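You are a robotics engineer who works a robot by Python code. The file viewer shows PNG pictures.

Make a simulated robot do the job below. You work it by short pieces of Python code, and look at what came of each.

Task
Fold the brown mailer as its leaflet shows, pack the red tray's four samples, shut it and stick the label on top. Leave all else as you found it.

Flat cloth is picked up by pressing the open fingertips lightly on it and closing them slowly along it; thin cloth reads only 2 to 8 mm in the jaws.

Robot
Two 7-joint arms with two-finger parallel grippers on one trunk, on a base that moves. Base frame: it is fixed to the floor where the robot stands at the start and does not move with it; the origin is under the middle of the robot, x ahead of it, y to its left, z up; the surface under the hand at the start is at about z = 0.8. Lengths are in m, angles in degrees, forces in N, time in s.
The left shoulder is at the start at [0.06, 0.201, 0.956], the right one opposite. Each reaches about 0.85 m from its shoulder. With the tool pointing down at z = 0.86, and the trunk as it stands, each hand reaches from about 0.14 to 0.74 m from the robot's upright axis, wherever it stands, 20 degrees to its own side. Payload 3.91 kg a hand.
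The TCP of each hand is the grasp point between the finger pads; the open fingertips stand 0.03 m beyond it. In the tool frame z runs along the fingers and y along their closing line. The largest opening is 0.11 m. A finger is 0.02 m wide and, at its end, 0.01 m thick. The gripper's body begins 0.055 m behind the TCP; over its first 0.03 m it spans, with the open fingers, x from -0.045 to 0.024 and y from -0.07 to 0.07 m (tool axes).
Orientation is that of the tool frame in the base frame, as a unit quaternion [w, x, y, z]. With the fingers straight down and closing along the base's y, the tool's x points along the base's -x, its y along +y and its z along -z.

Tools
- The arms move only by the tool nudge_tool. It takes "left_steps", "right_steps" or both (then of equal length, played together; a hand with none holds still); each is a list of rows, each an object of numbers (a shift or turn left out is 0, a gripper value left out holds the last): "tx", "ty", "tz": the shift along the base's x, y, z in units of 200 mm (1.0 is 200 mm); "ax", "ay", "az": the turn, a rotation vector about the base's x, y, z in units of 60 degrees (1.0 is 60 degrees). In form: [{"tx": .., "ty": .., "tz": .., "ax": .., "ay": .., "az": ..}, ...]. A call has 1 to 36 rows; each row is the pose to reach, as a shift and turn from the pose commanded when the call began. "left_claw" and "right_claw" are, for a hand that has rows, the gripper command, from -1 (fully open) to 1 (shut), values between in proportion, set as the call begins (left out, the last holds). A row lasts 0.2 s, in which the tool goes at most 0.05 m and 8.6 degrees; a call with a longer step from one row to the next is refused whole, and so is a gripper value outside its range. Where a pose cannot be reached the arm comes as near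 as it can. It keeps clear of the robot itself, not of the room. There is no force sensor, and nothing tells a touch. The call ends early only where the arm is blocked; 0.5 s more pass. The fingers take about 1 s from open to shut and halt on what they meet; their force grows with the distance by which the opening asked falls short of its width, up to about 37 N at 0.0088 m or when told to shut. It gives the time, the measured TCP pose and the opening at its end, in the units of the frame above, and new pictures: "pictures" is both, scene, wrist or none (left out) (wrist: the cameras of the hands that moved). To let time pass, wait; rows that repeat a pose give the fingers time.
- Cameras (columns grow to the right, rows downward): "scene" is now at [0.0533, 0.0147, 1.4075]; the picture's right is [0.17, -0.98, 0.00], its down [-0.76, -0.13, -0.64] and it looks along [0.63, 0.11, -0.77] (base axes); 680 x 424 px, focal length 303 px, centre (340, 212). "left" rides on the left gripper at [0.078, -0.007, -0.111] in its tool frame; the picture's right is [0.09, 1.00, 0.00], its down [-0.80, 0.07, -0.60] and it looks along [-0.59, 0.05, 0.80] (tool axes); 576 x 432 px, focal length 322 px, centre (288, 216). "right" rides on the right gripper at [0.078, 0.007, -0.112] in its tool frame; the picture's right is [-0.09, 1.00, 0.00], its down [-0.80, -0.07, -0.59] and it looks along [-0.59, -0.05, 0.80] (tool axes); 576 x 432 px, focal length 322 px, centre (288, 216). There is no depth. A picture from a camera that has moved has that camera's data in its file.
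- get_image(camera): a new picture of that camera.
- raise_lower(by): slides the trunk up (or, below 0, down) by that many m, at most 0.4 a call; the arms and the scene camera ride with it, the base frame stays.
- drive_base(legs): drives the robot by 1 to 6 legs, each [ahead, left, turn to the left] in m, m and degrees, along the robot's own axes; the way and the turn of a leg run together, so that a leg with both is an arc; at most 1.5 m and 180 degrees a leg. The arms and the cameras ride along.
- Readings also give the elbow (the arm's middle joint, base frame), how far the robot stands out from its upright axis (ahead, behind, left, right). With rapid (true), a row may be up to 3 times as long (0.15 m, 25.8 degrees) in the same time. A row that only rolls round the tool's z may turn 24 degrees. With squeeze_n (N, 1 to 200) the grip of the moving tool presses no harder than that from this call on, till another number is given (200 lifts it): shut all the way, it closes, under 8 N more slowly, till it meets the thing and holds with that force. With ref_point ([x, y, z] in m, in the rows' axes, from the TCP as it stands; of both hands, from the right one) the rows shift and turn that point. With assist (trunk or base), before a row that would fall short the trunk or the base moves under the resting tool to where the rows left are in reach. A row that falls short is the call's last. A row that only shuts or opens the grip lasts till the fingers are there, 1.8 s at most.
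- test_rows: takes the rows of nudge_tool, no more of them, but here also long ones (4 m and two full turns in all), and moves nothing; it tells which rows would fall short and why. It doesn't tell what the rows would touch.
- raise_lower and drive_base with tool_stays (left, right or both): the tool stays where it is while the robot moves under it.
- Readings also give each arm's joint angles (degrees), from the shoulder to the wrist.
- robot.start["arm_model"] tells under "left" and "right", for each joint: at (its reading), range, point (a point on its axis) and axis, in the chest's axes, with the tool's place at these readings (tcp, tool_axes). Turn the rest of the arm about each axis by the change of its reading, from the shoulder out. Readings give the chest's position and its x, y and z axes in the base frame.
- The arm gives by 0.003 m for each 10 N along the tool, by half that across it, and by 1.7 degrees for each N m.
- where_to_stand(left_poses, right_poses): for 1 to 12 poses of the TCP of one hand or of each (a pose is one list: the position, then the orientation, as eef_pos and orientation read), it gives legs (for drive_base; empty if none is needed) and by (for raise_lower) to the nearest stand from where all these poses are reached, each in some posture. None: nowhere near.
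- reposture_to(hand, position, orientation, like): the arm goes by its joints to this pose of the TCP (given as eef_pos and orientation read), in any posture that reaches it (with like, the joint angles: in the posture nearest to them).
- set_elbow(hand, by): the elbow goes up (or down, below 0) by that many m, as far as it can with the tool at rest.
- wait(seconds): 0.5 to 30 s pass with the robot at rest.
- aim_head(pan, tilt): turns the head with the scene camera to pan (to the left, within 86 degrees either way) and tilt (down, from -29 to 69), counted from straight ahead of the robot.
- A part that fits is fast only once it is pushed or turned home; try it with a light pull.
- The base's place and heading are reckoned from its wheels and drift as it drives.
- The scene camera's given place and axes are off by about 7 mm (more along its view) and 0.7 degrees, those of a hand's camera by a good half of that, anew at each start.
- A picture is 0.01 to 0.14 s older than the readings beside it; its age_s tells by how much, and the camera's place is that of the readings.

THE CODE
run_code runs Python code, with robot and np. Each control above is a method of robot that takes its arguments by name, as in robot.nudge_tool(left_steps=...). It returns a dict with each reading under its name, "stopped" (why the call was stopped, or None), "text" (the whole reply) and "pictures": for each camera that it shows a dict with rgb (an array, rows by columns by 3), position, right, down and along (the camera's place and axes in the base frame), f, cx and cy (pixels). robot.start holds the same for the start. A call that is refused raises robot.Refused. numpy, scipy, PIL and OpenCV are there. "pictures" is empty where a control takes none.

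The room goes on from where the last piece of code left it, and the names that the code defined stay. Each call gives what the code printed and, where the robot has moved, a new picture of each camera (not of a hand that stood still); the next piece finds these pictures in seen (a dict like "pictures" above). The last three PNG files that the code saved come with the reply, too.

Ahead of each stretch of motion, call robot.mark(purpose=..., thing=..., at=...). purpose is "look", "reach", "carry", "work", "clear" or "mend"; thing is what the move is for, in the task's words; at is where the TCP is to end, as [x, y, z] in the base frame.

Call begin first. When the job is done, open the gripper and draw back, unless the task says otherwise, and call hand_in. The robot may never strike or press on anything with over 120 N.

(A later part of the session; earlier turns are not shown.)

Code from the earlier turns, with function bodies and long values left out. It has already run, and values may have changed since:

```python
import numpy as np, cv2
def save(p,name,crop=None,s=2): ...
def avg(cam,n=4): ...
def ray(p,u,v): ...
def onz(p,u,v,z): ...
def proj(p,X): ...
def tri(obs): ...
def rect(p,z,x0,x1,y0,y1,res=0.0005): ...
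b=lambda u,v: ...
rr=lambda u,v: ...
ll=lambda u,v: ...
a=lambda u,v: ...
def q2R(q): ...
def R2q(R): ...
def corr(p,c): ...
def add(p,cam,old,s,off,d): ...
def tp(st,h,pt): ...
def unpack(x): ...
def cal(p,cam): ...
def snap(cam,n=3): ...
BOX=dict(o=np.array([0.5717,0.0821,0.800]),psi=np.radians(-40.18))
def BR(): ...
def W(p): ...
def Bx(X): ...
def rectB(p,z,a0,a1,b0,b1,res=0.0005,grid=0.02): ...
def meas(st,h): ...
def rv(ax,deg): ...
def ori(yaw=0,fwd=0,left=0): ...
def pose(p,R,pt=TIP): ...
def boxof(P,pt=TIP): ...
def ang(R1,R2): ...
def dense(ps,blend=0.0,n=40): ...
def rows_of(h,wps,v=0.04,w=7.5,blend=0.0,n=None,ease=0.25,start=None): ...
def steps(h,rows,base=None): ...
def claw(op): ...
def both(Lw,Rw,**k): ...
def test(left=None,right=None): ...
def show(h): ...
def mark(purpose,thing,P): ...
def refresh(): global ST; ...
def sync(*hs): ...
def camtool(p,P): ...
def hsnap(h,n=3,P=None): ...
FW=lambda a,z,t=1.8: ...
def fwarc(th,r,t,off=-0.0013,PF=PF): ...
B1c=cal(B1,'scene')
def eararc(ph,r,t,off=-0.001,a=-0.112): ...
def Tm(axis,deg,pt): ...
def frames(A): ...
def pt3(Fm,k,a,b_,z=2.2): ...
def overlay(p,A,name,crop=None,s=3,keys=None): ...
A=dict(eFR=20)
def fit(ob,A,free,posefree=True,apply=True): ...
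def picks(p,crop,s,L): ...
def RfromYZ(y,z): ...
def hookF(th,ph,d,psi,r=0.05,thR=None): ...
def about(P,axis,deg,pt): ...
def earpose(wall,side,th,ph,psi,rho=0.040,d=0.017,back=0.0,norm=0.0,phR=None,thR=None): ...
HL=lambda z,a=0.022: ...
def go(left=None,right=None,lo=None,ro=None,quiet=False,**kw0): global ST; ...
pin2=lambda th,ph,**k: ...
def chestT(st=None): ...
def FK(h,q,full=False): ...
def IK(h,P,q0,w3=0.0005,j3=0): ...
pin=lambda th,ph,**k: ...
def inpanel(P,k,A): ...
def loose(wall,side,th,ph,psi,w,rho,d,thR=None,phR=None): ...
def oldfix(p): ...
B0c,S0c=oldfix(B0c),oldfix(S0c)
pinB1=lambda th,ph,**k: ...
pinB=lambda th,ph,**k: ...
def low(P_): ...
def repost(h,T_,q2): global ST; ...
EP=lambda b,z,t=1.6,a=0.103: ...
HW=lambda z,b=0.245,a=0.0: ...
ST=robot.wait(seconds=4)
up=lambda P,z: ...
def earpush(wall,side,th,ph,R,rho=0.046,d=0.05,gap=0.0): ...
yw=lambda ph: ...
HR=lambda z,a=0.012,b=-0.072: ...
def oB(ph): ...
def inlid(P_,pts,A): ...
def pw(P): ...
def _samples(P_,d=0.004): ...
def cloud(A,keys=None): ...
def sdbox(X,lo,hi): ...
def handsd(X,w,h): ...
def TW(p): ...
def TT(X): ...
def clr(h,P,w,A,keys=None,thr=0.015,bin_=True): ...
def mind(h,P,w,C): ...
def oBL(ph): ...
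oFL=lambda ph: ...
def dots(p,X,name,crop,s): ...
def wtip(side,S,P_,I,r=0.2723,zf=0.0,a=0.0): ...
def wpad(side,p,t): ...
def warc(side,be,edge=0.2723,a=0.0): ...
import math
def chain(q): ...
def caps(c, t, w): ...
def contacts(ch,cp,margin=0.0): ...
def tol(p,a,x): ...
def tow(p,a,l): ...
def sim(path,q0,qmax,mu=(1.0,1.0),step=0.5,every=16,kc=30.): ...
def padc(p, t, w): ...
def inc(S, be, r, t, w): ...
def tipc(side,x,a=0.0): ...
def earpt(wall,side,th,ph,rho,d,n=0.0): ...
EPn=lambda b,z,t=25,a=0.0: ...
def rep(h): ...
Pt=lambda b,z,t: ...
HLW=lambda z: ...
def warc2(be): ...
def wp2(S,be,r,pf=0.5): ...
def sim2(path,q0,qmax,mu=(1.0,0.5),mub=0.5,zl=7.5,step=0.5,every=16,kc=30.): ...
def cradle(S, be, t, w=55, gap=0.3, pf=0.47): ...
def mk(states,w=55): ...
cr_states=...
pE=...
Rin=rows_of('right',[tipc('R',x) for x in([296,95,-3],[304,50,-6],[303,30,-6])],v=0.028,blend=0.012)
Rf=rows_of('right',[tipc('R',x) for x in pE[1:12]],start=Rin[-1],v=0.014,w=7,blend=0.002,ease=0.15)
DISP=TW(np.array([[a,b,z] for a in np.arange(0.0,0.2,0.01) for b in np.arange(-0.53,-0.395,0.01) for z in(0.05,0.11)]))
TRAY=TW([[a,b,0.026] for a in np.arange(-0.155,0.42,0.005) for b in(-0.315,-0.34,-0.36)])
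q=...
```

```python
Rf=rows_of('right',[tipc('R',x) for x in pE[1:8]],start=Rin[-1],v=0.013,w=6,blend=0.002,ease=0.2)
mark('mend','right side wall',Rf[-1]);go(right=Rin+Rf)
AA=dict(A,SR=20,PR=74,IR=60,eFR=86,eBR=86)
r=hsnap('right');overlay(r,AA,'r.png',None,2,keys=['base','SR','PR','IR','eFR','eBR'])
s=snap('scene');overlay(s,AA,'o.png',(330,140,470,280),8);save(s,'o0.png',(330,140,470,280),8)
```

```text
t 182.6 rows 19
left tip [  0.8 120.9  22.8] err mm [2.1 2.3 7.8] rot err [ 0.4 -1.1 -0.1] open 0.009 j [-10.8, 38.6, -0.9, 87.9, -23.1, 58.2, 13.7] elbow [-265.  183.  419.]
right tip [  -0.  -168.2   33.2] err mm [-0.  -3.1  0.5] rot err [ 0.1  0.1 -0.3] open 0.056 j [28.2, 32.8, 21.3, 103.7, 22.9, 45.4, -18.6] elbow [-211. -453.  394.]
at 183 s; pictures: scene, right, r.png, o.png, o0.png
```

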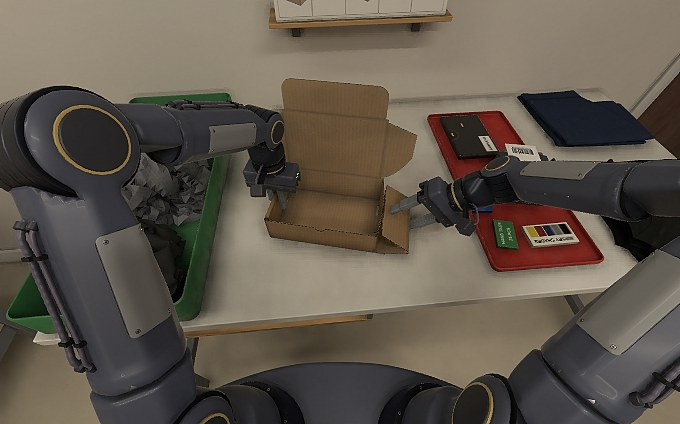

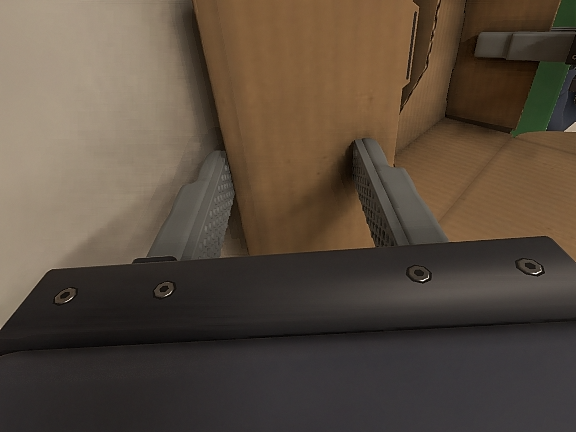

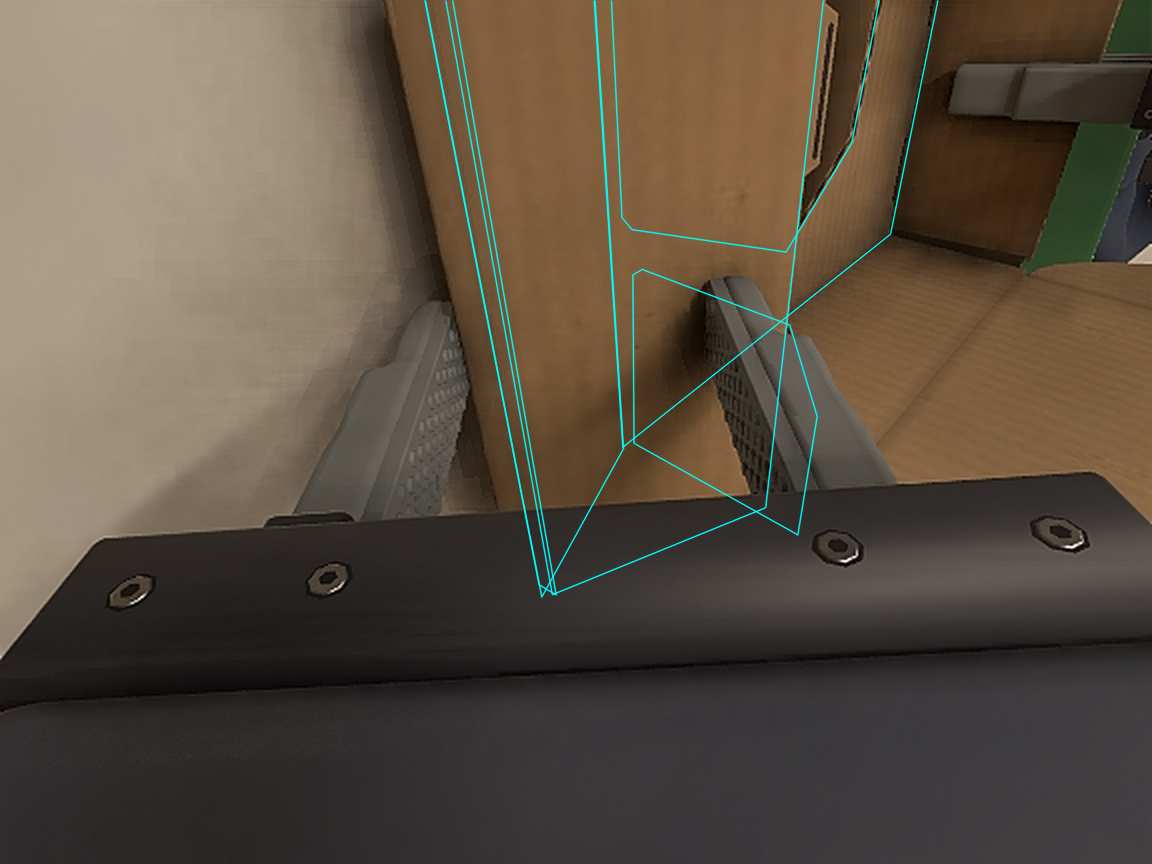

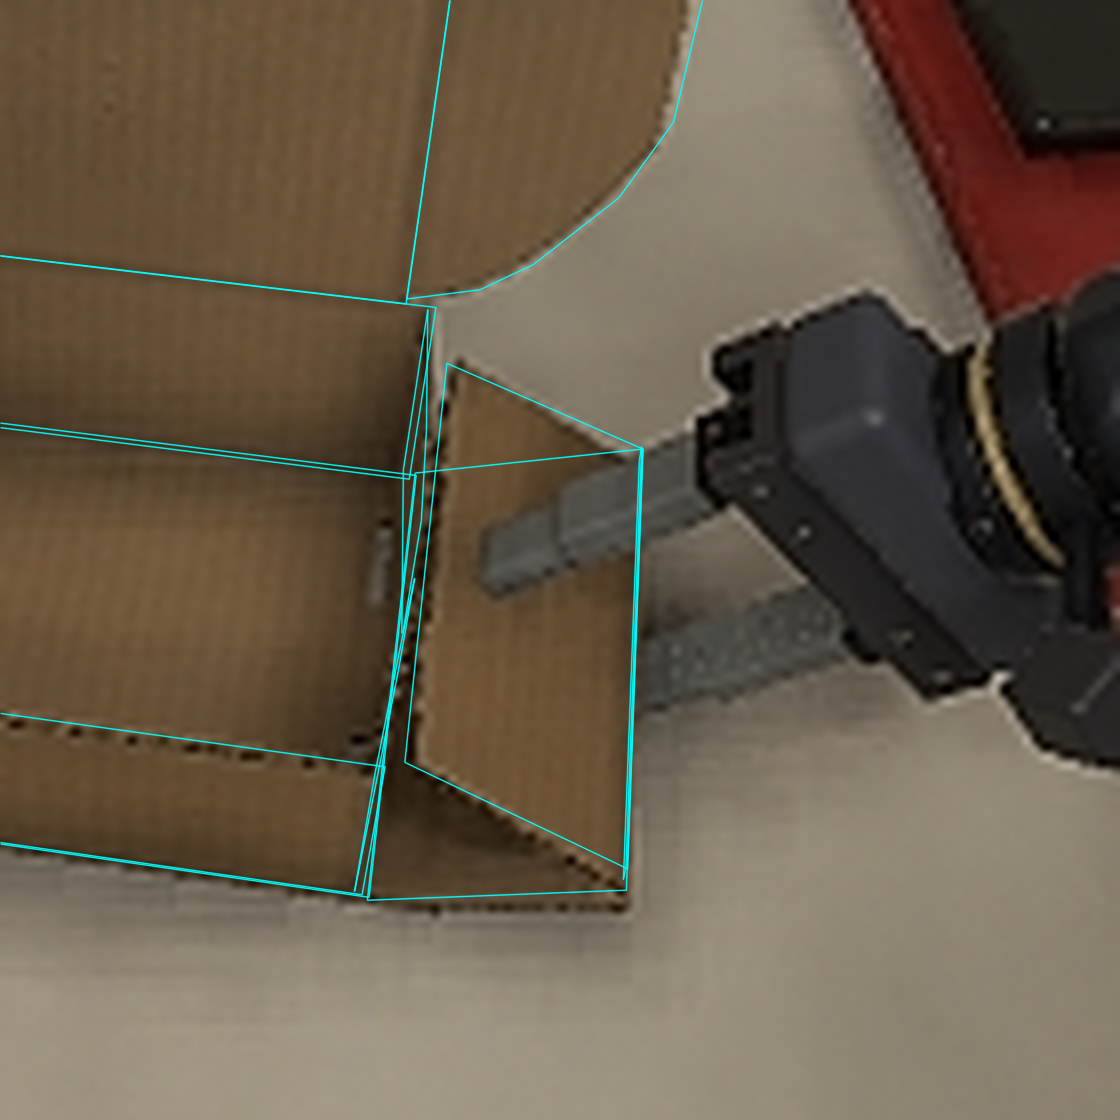

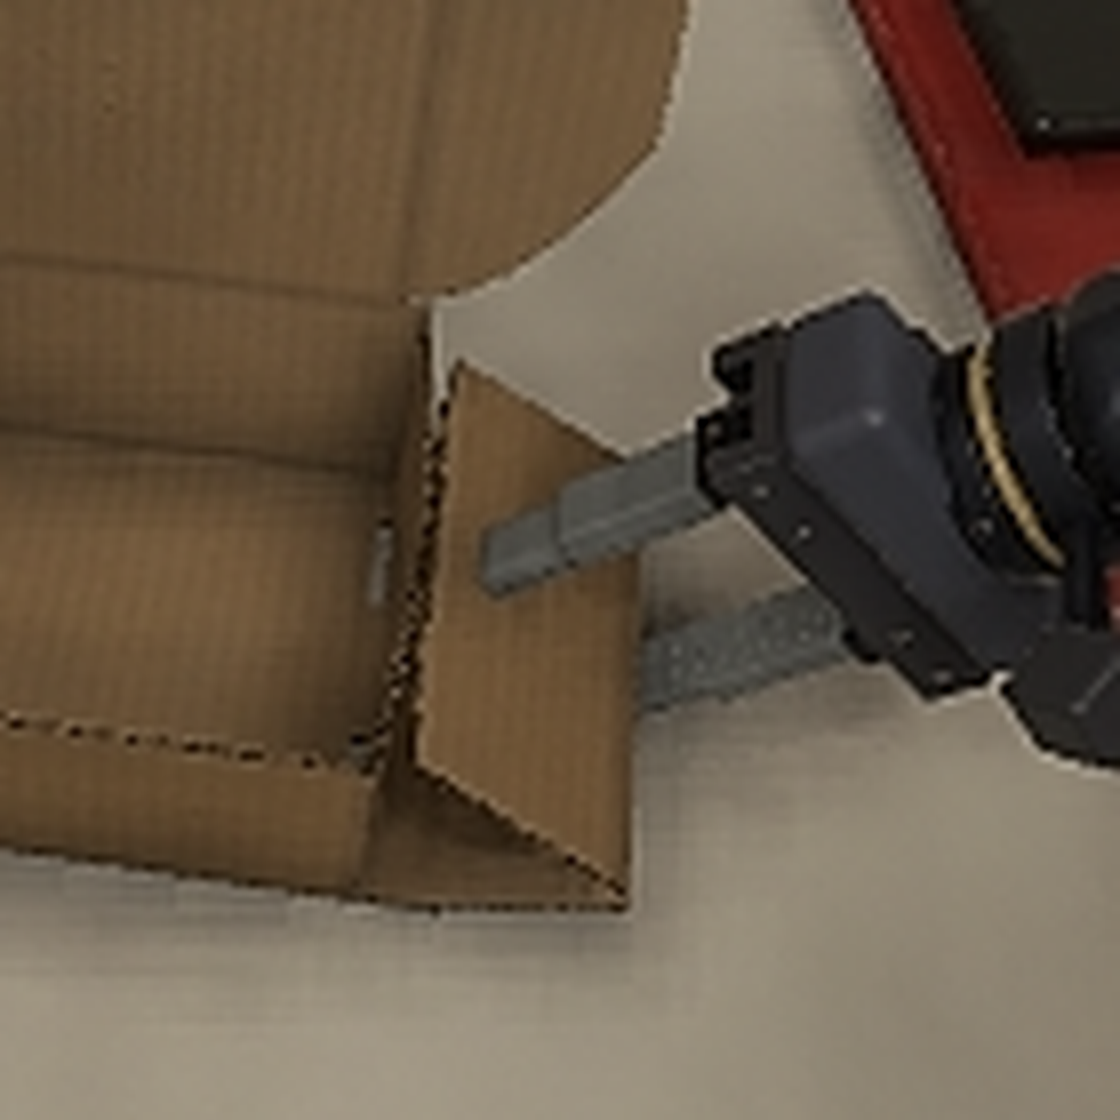

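```python
def nosep(S,t,h=6.3,pre=1.5,w=56):
    n_=(frames({'SL':S})['SL']@np.array([0,0.1955,0,1]))[1:3]*1000;tr=math.radians(t);y=np.array([math.cos(tr),-math.sin(tr)]);u=np.array([math.sin(tr),math.cos(tr)])
    oe=n_-h*u-pre*y;c=oe-w/2*y;ie=oe-w*y
    from scipy.optimize import brentq
    be=brentq(lambda b_:(np.linalg.inv(frames({'SL':S,'PL':.53*b_,'IL':.47*b_})['IL'])@np.r_[0,(ie+pre*y)/1000,1])[2],60,170)
    return [c[0],c[1],t,w],be,wtip('L',S,.53*be,.47*be,0.273,0.0011)[1:]*1000
pF=[]
for S_,t_,pre_ in[(15,44,2.2),(18,41.5,1.6),(22,39.5,1.3),(27,39.5,1.2),(35,40,1),(45,38,0.7)]:
    x,be,en=nosep(S_,t_,pre=pre_);pF.append(x);print(S_,np.round(x,1),round(be),en.round())
pG=mk([(58,103,33),(72,103,25),(83,108,14),(88,118,6)],56)+[[96.5,42,2,56]]
print(np.round(pG))
sim2([[168.5,33.2,47,56]]+[np.array(x)+[0.9,0,0,0] for x in pF]+pG,[13.5,74,62],[13.5,74,62],mu=(1,1),mub=0.55,every=14,step=0.6,kc=5.)
```

```text
15 [167.2  35.2  44.   56. ] 135 [132.  62.]
18 [165.9  37.4  41.5  56. ] 135 [129.  63.]
22 [164.   41.   39.5  56. ] 133 [126.  65.]
27 [161.6  46.7  39.5  56. ] 127 [123.  71.]
35 [156.8  55.6  40.   56. ] 119 [118.  81.]
45 [148.5  64.3  38.   56. ] 110 [108.  89.]
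[[135.  71.  33.  56.]
 [117.  69.  25.  56.]
 [104.  62.  14.  56.]
 [ 98.  51.   6.  56.]
 [ 96.  42.   2.  56.]]
[168.  33.  47.  56.] [ 15.  51.  42. 144.] end [174.  93.] Ne 0.8 ['op-S r73 h9 0.1N', 'ob-S r73 h9 0.1N', 'ib-I r69 h45 0.6N']
[166.  38.  41.  56.] [ 20.  53.  39. 144.] end [166.  98.] Ne 10.9 ['ib-I r69 h45 3.5N']
[163.  46.  40.  56.] [ 26.  51.  36. 143.] end [162. 105.] Ne 22.3 ['op-S r73 h6 0.9N', 'ob-S r73 h6 0.1N', 'ob-S r73 h6 0.9N', 'ib-I r69 h45 4.8N']
[159.  53.  40.  56.] [ 33.  46.  34. 136.] end [158. 113.] Ne 14.5 ['op-S r73 h6 0.3N', 'ob-S r73 h6 0.3N', 'ib-I r69 h44 3.2N']
[154.  60.  39.  56.] [ 40.  42.  32. 130.] end [151. 119.] Ne 3.0 ['ib-I r69 h44 1.7N']
[148.  65.  37.  56.] [ 46.  39.  30. 128.] end [143. 124.] Ne 1.8 ['op-S r73 h6 0.3N', 'ob-S r73 h6 0.3N', 'ib-I r69 h44 1.2N']
[141.  69.  35.  56.] [ 53.  43.  34. 127.] end [121. 120.] Ne 1.4 ['op-S r73 h7 0.7N', 'ob-S r71 h5 0.4N', 'ob-S r73 h7 0.7N']
[133.  71.  32.  56.] [ 59.  43.  34. 126.] end [108. 119.] Ne 1.1 ['op-S r65 h0 0.9N', 'op-S r72 h8 0.3N', 'ob-S r70 h5 0.5N', 'ob-S r72 h8 0.3N']
[126.  70.  29.  56.] [ 64.  43.  34. 125.] end [ 97. 117.] Ne 1.0 ['op-S r62 h0 1.7N', 'ob-S r67 h5 0.5N']
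[118.  69.  25.  56.] [ 71.  43.  34. 124.] end [ 84. 113.] Ne 0.9 ['op-S r60 h0 2.3N', 'ob-S r64 h4 0.1N']
[112.  66.  21.  56.] [ 75.  43.  34. 124.] end [ 75. 110.] Ne 0.8 ['op-S r58 h0 2.4N', 'ob-S r62 h4 0.2N']
[106.  63.  16.  56.] [ 80.  43.  34. 123.] end [ 66. 105.] Ne 0.8 ['op-S r56 h1 2.5N', 'ob-S r60 h4 0.3N']
[102.  58.  11.  56.] [ 84.  43.  34. 123.] end [ 60. 102.] Ne 0.8 ['op-S r52 h0 2.4N', 'ob-S r57 h5 0.6N']
[98. 52.  6. 56.] [ 87.  43.  34. 122.] end [55. 98.] Ne 0.8 ['op-S r48 h0 2.3N', 'ob-S r52 h5 1.1N']
[97. 44.  3. 56.] [ 88.  43.  34. 122.] end [52. 96.] Ne 0.8 ['op-S r42 h0 2.2N', 'ob-S r47 h5 1.7N']
[97. 42.  2. 56.] [ 89.  43.  34. 122.] end [51. 96.] Ne 0.8 ['op-S r41 h0 2.2N', 'ob-S r45 h5 1.8N']
at 183 s; pictures: none, as the robot has not moved
```

```python
Rf=rows_of('right',[tipc('R',x) for x in pF],v=0.007,w=4,ease=0.2)
print(len(Rf))
mark('work','right side wall',Rf[-1]);go(right=Rf)
AA=dict(A,SR=45,PR=58,IR=52,eFR=86,eBR=86)
r=hsnap('right');overlay(r,AA,'r.png',None,2,keys=['base','SR','PR','IR','eFR','eBR'])
s=snap('scene');overlay(s,AA,'o.png',(330,140,470,280),8)
```

```text
8
t 184.6 rows 8
left tip [  0.5 120.6  22.6] err mm [1.8 2.  7.6] rot err [ 0.2 -1.2 -0.3] open 0.0089 j [-10.8, 38.5, -0.9, 88.1, -23.1, 57.9, 13.6] elbow [-267.  185.  419.]
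right tip [  -0.8 -148.5   64.4] err mm [-0.8  0.1  0.1] rot err [-0.1 -0.  -0.1] open 0.0557 j [15.2, 27.2, 16.2, 102.6, 14.1, 46.4, -2.4] elbow [-229. -417.  424.]
at 185 s; pictures: scene, right, r.png, o.png
```

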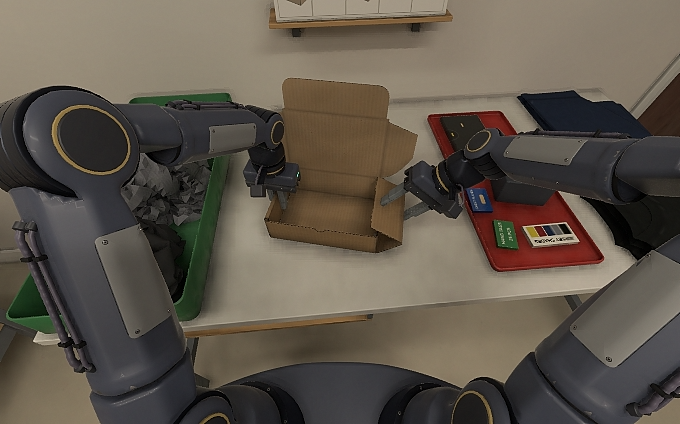

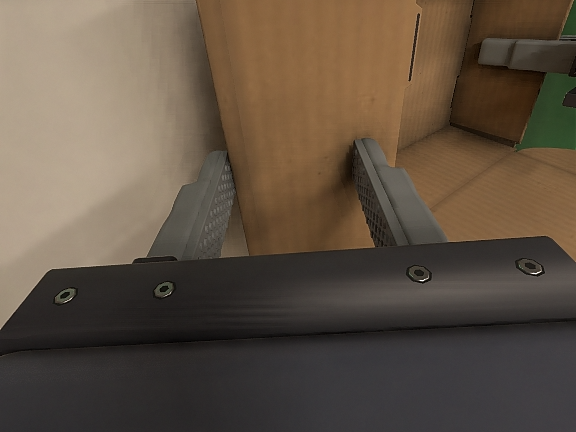

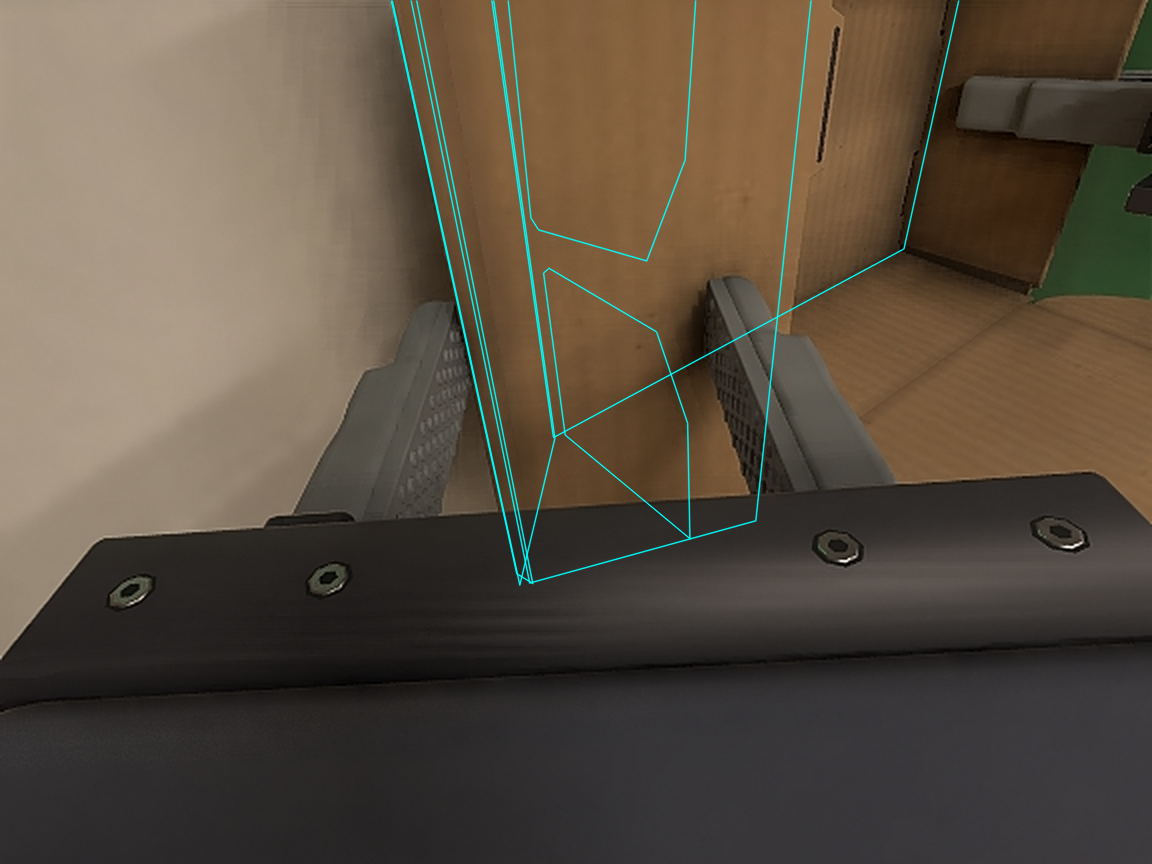

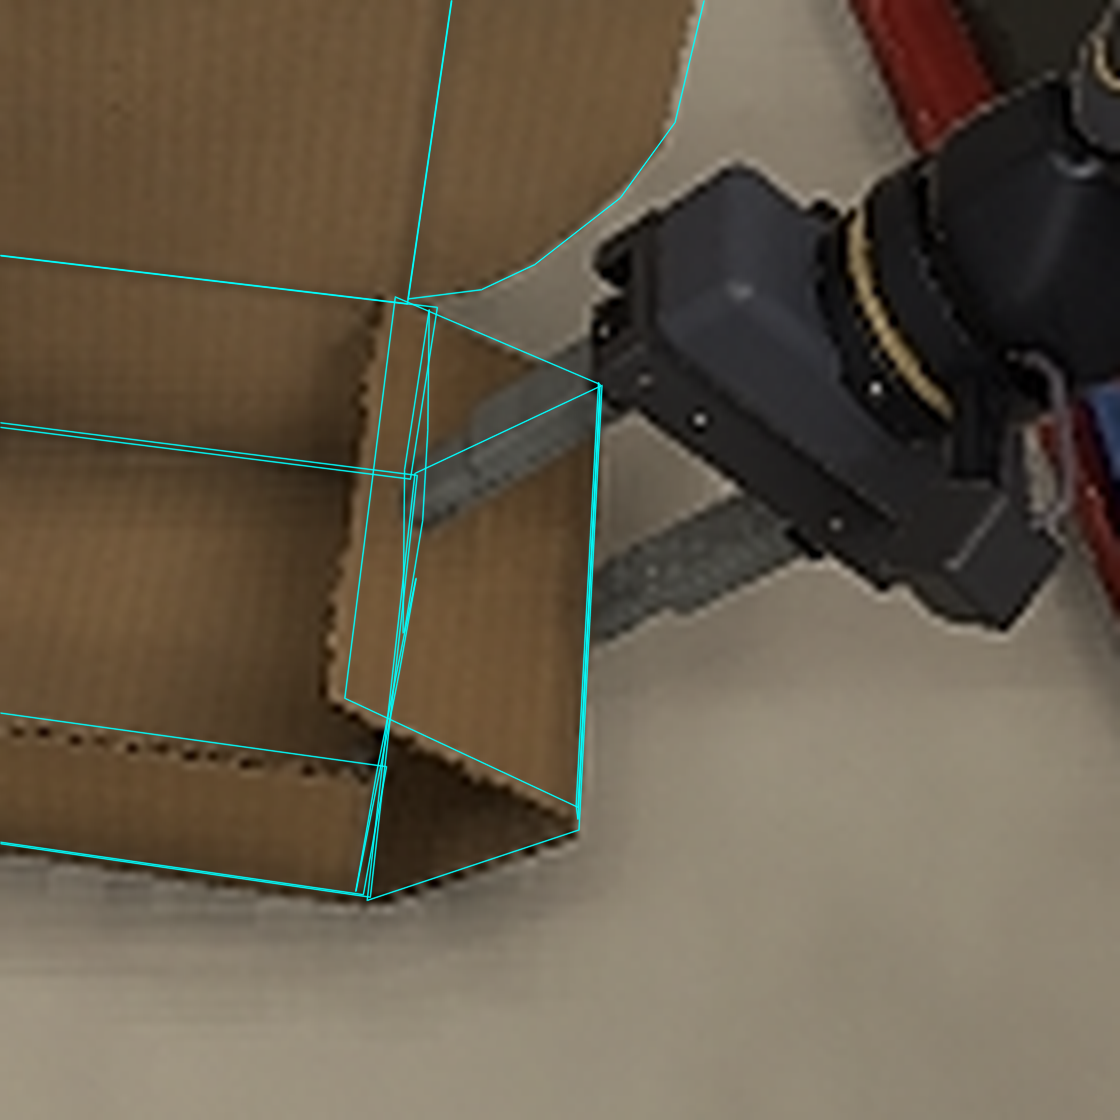

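```python
BOX['o']=W([0,0.001,0])
Rg=rows_of('right',[tipc('R',x) for x in pG+[[101,37,1],[104.5,34,1]]],v=0.011,w=5,blend=0.003,ease=0.2)
print(len(Rg))
mark('work','right inner wall',Rg[-1]);go(right=Rg)
AA=dict(A,SR=88,PR=72,IR=70,eFR=90,eBR=90)
r=hsnap('right');overlay(r,AA,'r.png',None,2,keys=['base','SR','PR','IR'])
s=snap('scene');overlay(s,AA,'o.png',(330,140,470,280),8)
```

```text
11
t 187.3 rows 11
left tip [  0.6 119.4  22.5] err mm [1.8 1.8 7.5] rot err [ 0.2 -1.  -0.1] open 0.0089 j [-10.8, 38.6, -0.8, 87.9, -23.0, 58.2, 13.6] elbow [-266.  183.  417.]
right tip [  -2.1 -104.1   33.9] err mm [-2.1  0.4 -0.1] rot err [0.3 0.2 0.1] open 0.0556 j [-21.9, 38.9, -2.0, 91.1, -19.3, 58.1, 40.6] elbow [-200. -287.  431.]
at 187 s; pictures: scene, right, r.png, o.png
```

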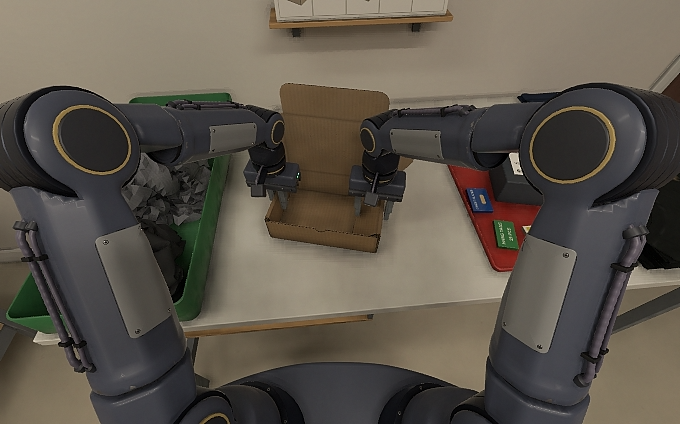

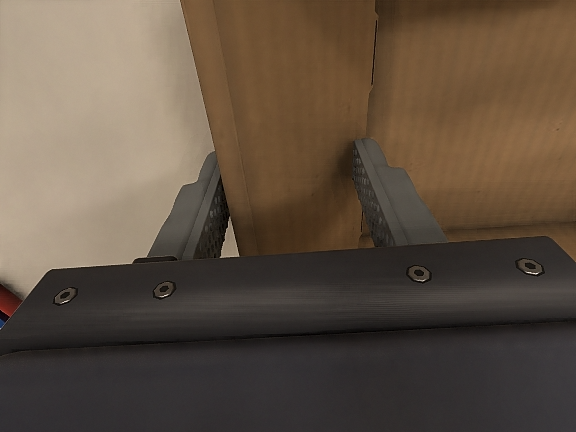

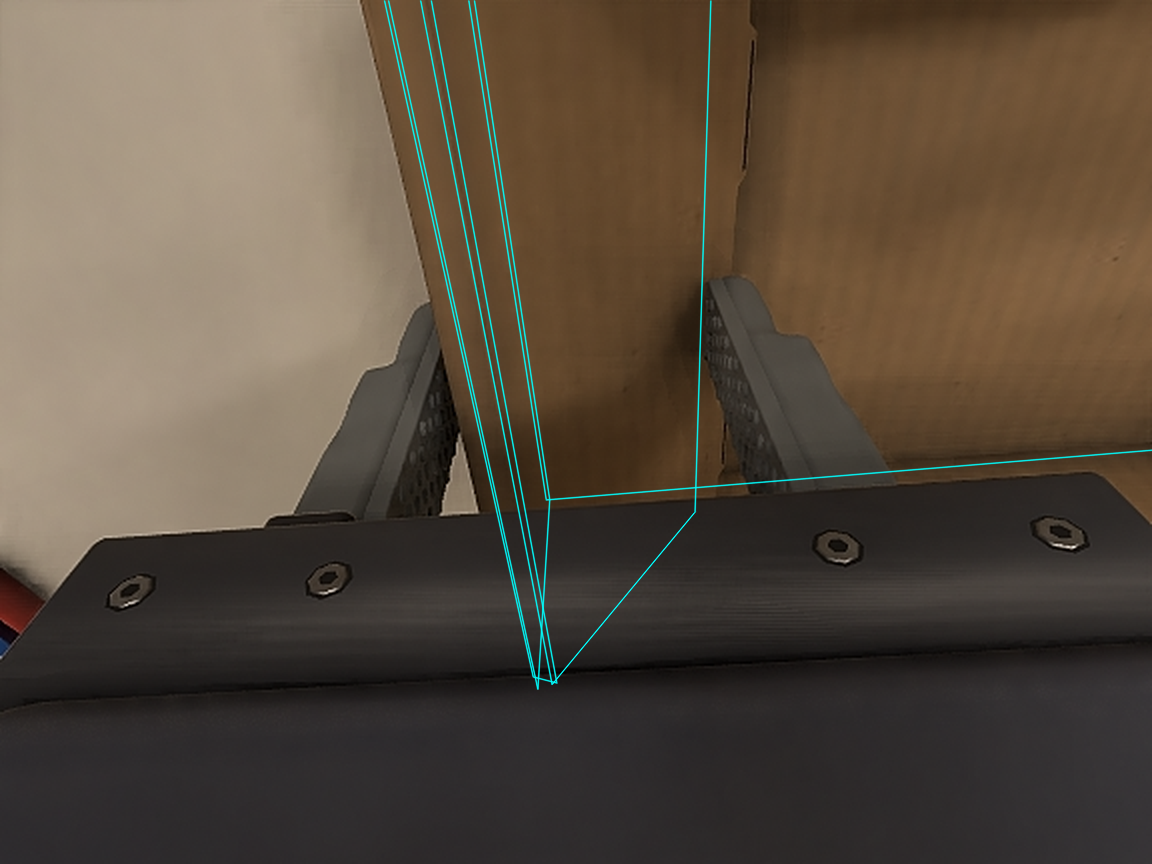

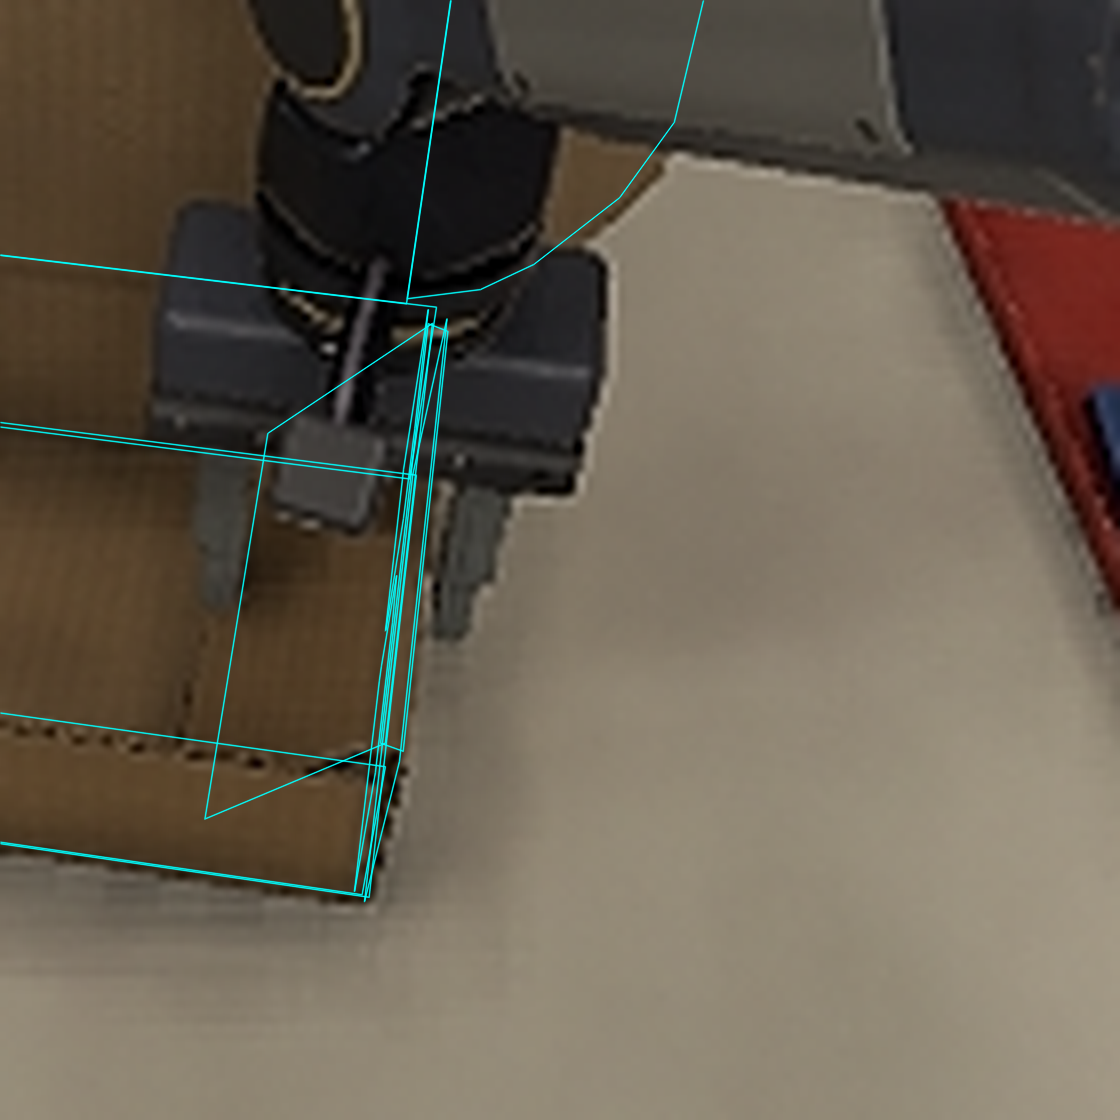

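```python
Pq=lambda b,z,t:pose([-0.001,-b/1000,z/1000],ori(0,0,t))
mark('work','right inner wall',Pq(120.5,18,-2))
go(right=[Pq(110,30,0.5)],ro=0.038,quiet=True);rep('right')
go(right=[Pq(113,28,1.5)],ro=0.024,quiet=True);rep('right')
go(right=[Pq(115.5,28.5,3.5),Pq(117.3,29,5),Pq(117.5,29,5)],ro=0,quiet=True);rep('right');rep('left')
assert ST['right_opening']<0.015
go(right=[Pq(118.3,29,3),Pq(119.3,28.5,0.5),Pq(120.5,27.5,-1.8),Pq(121.5,25.5,-3.2),Pq(121.5,24,-3.2)],quiet=True);rep('right');rep('left');show('right')
r=hsnap('right')
def boost(p,box): 
    im=p['rgb'].astype(float);return np.clip((im/im[box[1]:box[3],box[0]:box[2]].max())**0.6*255,0,255).astype(np.uint8)
save(boost(r,(270,20,330,150)),'r.png',(220,0,340,260),5)
```

```text
188.1 right 0.0378 [-1.8 -0.3  1.6]
188.9 right 0.0244 [-0.2 -1.1  0.5]
190.3 right 0.0157 [-0.3 -0.7  0.9]
190.3 left 0.0089 [1.8 1.9 7.4]
Traceback (most recent call last):
  File "code119", line 6, in <module>
    assert ST['right_opening']<0.015
           ^^^^^^^^^^^^^^^^^^^^^^^^^
AssertionError
at 190 s; pictures: scene, right
```

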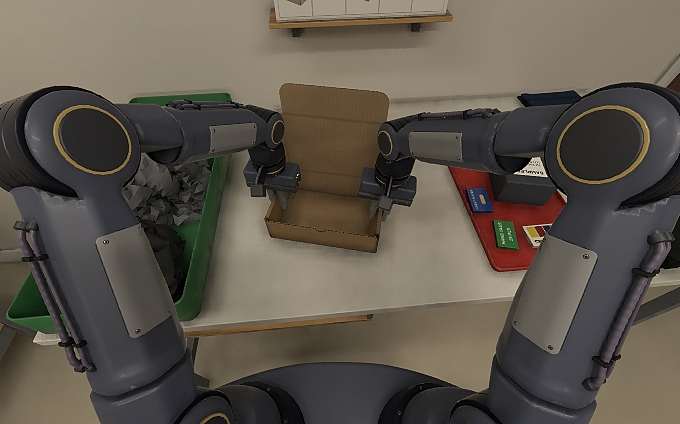

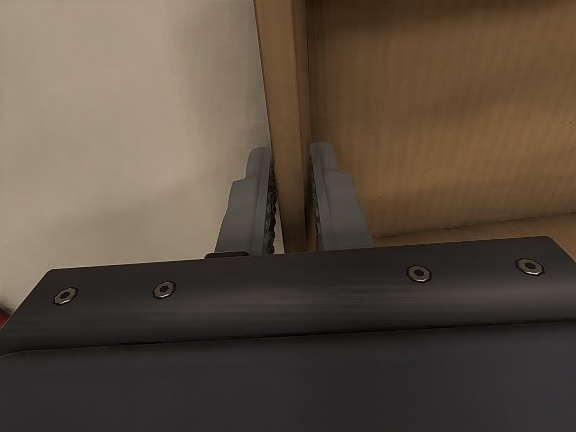

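```python
go(right=[Pq(116,28,3),Pq(115,21,0),Pq(115,14,-2.5)],ro=0.026,quiet=True);rep('right')
go(right=[Pq(118,14,-2.3),Pq(120.8,14,-2),Pq(121,14,-2)],ro=0,quiet=True);rep('right');rep('left');show('right')
r=hsnap('right')
def boost(p,box): 
    im=p['rgb'].astype(float);return np.clip((im/im[box[1]:box[3],box[0]:box[2]].max())**0.6*255,0,255).astype(np.uint8)
save(boost(r,(270,20,330,150)),'r.png',(220,0,340,260),5)
```

```text
191.4 right 0.0268 [ 0.1 -0.5  2. ]
192.8 right 0.0089 [-0.5 -0.5  1.5]
192.8 left 0.0089 [1.6 2.  7.4]
right tip [  -1.5 -121.5   15.5] err mm [-0.5 -0.5  1.5] rot err [ 1.2  0.2 -0.1] open 0.0089 j [-21.5, 39.7, -3.6, 93.0, -21.0, 56.2, 40.8] elbow [-198. -284.  428.]
at 193 s; pictures: scene, right, r.png
```

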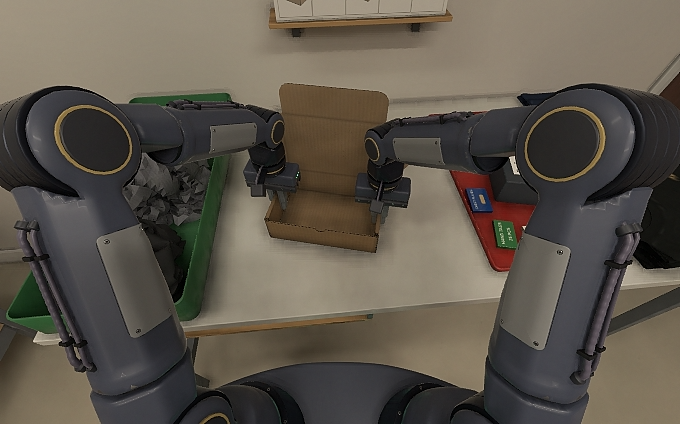

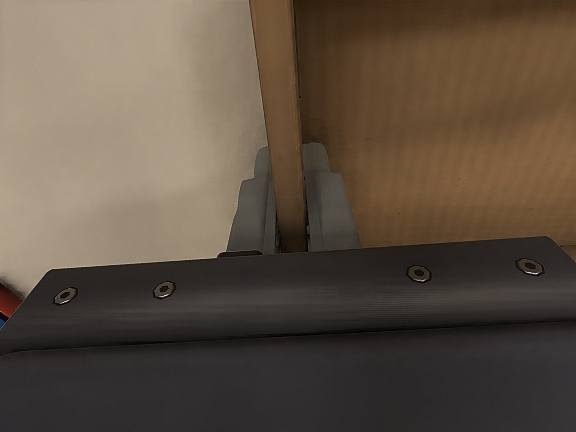

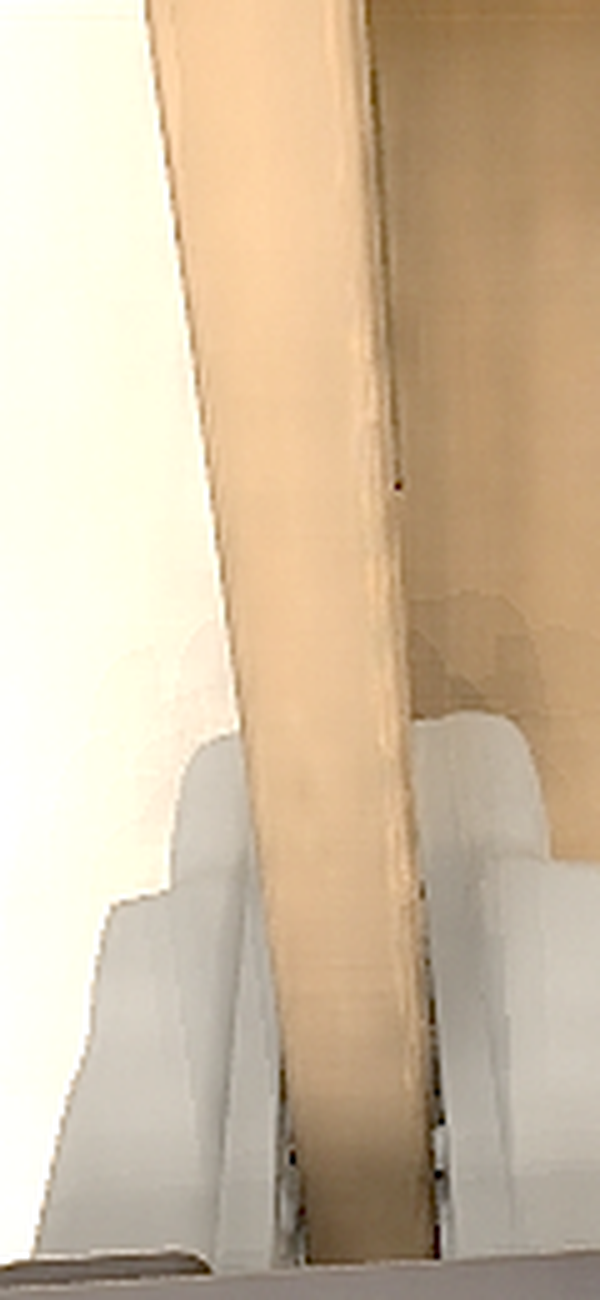

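```python
go(right=[Pq(121,10,-2),Pq(121,6,-2),Pq(121,3.5,-2)],ro=0,squeeze_n=8,quiet=True);rep('right')
r0=hsnap('right',1)
go(right=[Pq(120.3,9,-0.7),Pq(120,11,0)],ro=0.034,squeeze_n=200,quiet=True);rep('right');rep('left')
r=hsnap('right')
save(np.concatenate([boost(r0,(270,20,330,150))[:260,220:340],boost(r,(270,20,330,150))[:260,220:340]],1),'r.png',None,4.5)
s=snap('scene');save(s,'o.png',(245,120,435,270),7)
```

```text
194.1 right 0.0099 [ 0.4 -0.4  4.6]
194.9 right 0.0337 [-0.3  0.3 -0.5]
194.9 left 0.0089 [1.2 1.4 6.9]
at 195 s; pictures: scene, right, r.png, o.png
```

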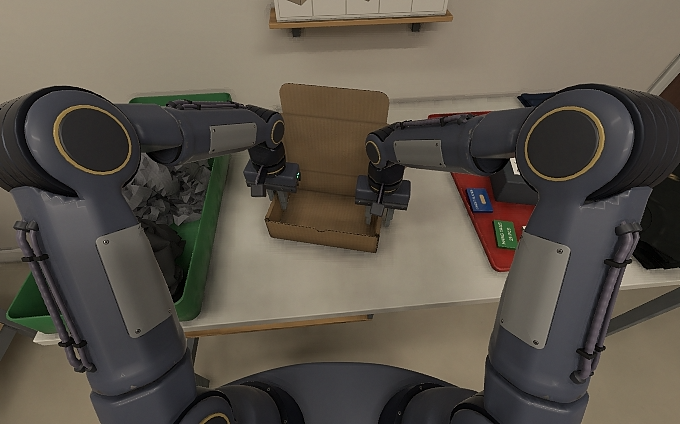

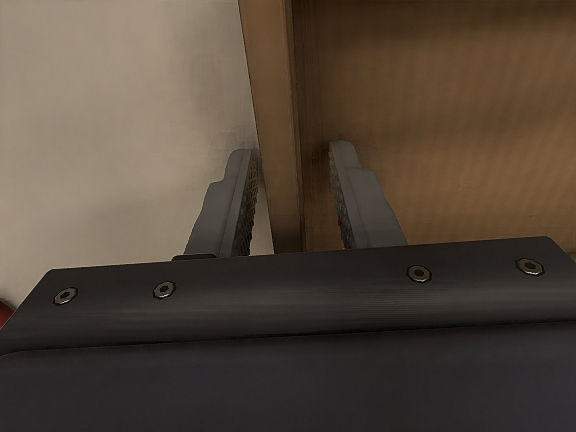

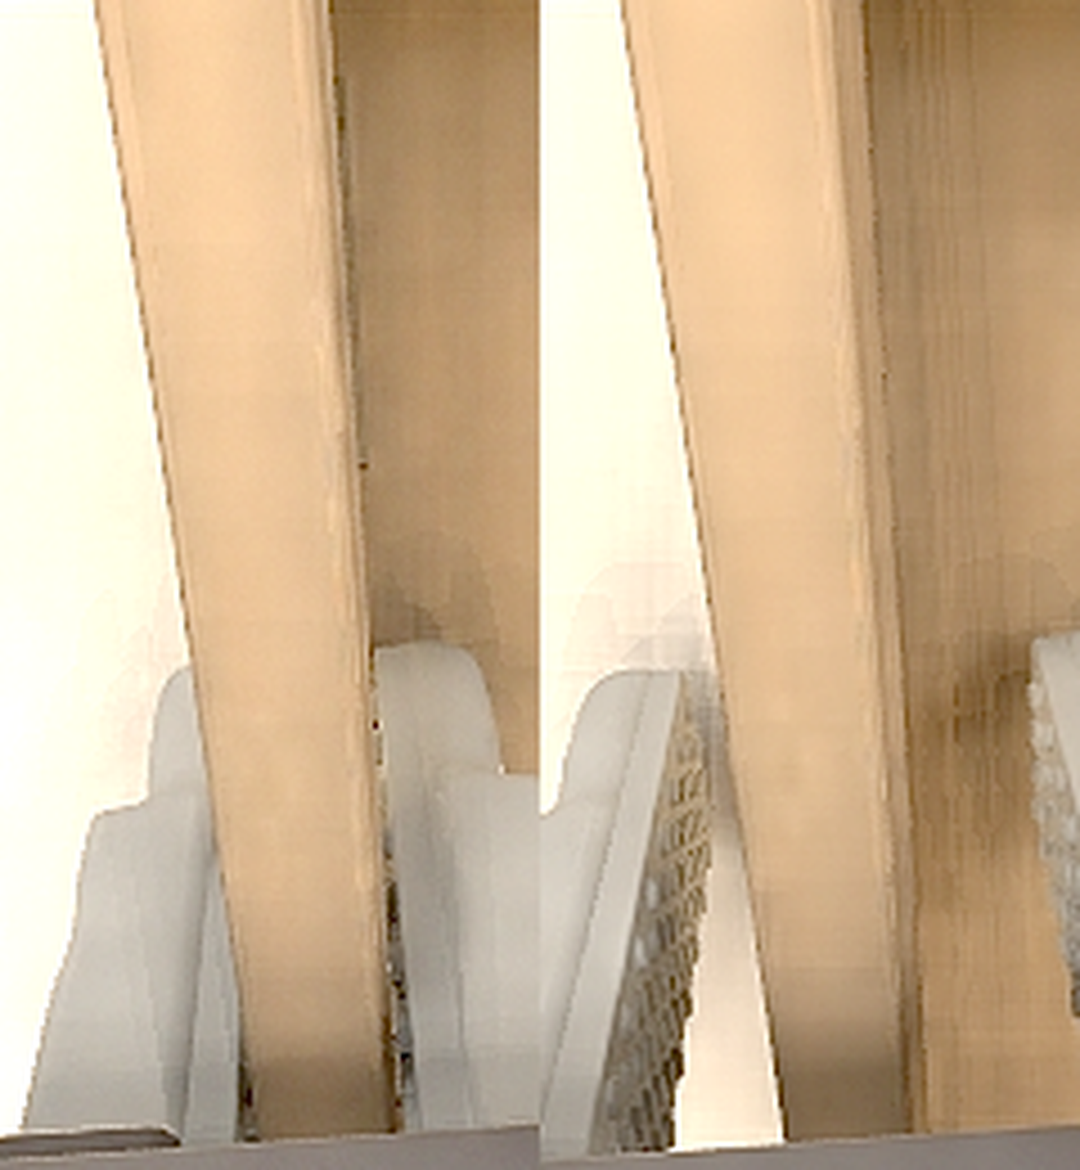

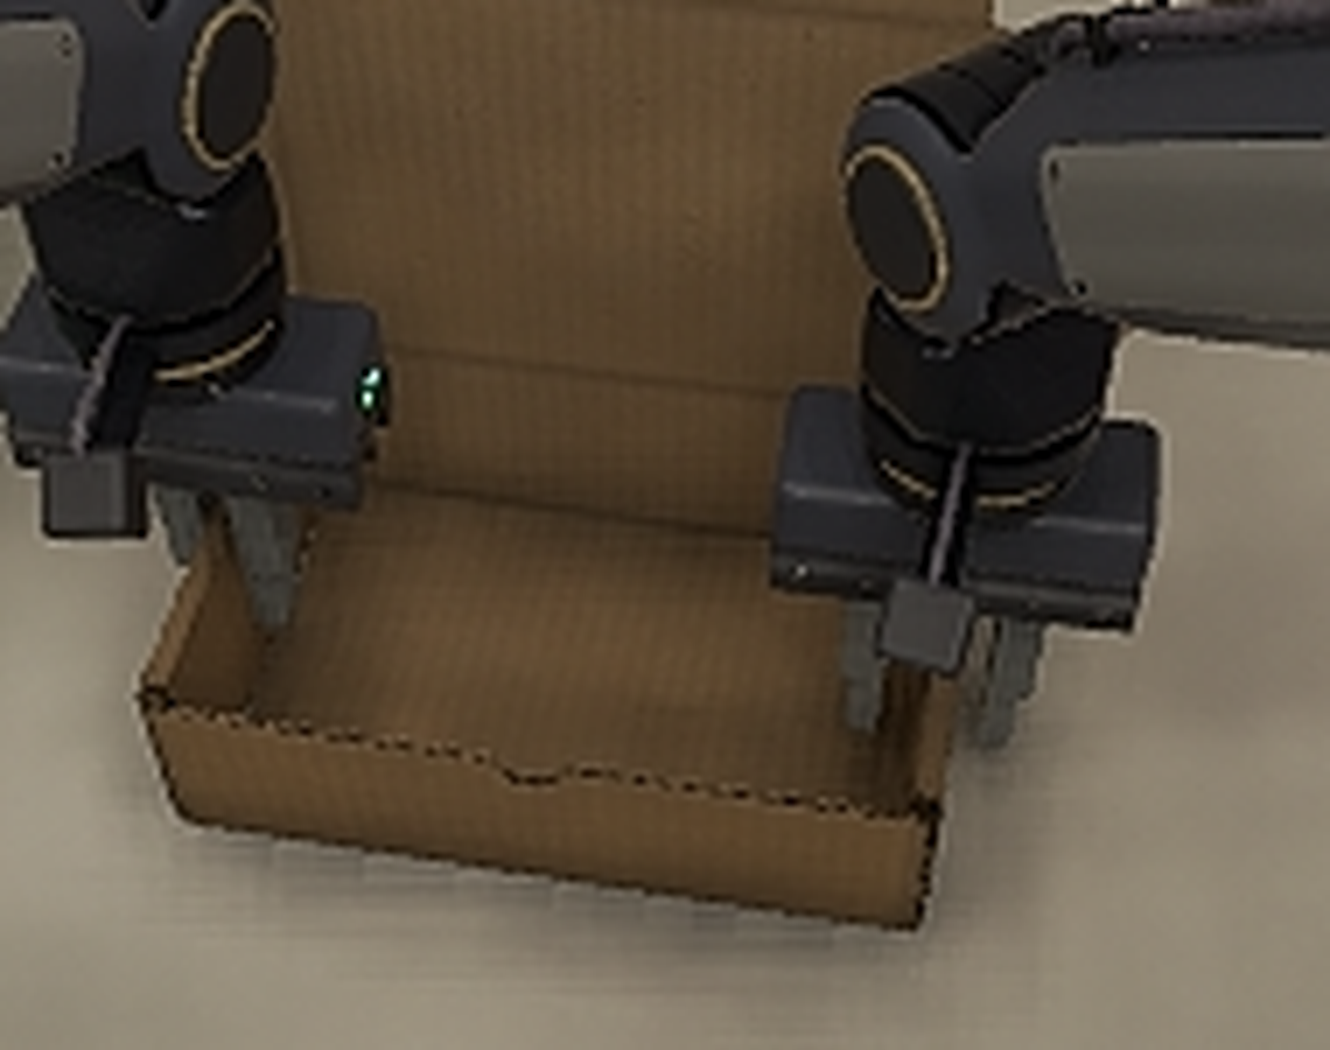

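```python
A.update(SR=90,PR=90,IR=90,eFR=90,eBR=90)
for nm in ['B0c','S0c','B1c']:
    p=globals()[nm];print(nm,p['position'].round(3),np.round(proj(p,TW([0.2,-0.45,0.03]))))
def cropat(p,X,hw,hh,s,name):
    u=np.round(proj(p,X)).astype(int);c=(int(u[0]-hw),int(u[1]-hh),int(u[0]+hw),int(u[1]+hh));save(p,name,c,s);print(name,c);return c
c1=cropat(B0c,TW([0.17,-0.45,0.03]),85,70,8,'a.png')
c2=cropat(S0c,TW([0.17,-0.45,0.03]),85,70,8,'b.png')
c3=cropat(B1c,TW([0.17,-0.45,0.03]),85,70,8,'c.png')
```

```text
B0c [ 0.058 -0.005  1.398] [483. 182.]
S0c [0.059 0.017 1.4  ] [561. 227.]
B1c [0.202 0.291 1.398] [495. 149.]
a.png (397, 120, 567, 260)
b.png (474, 165, 644, 305)
c.png (414, 86, 584, 226)
at 195 s; pictures: a.png, b.png, c.png
```

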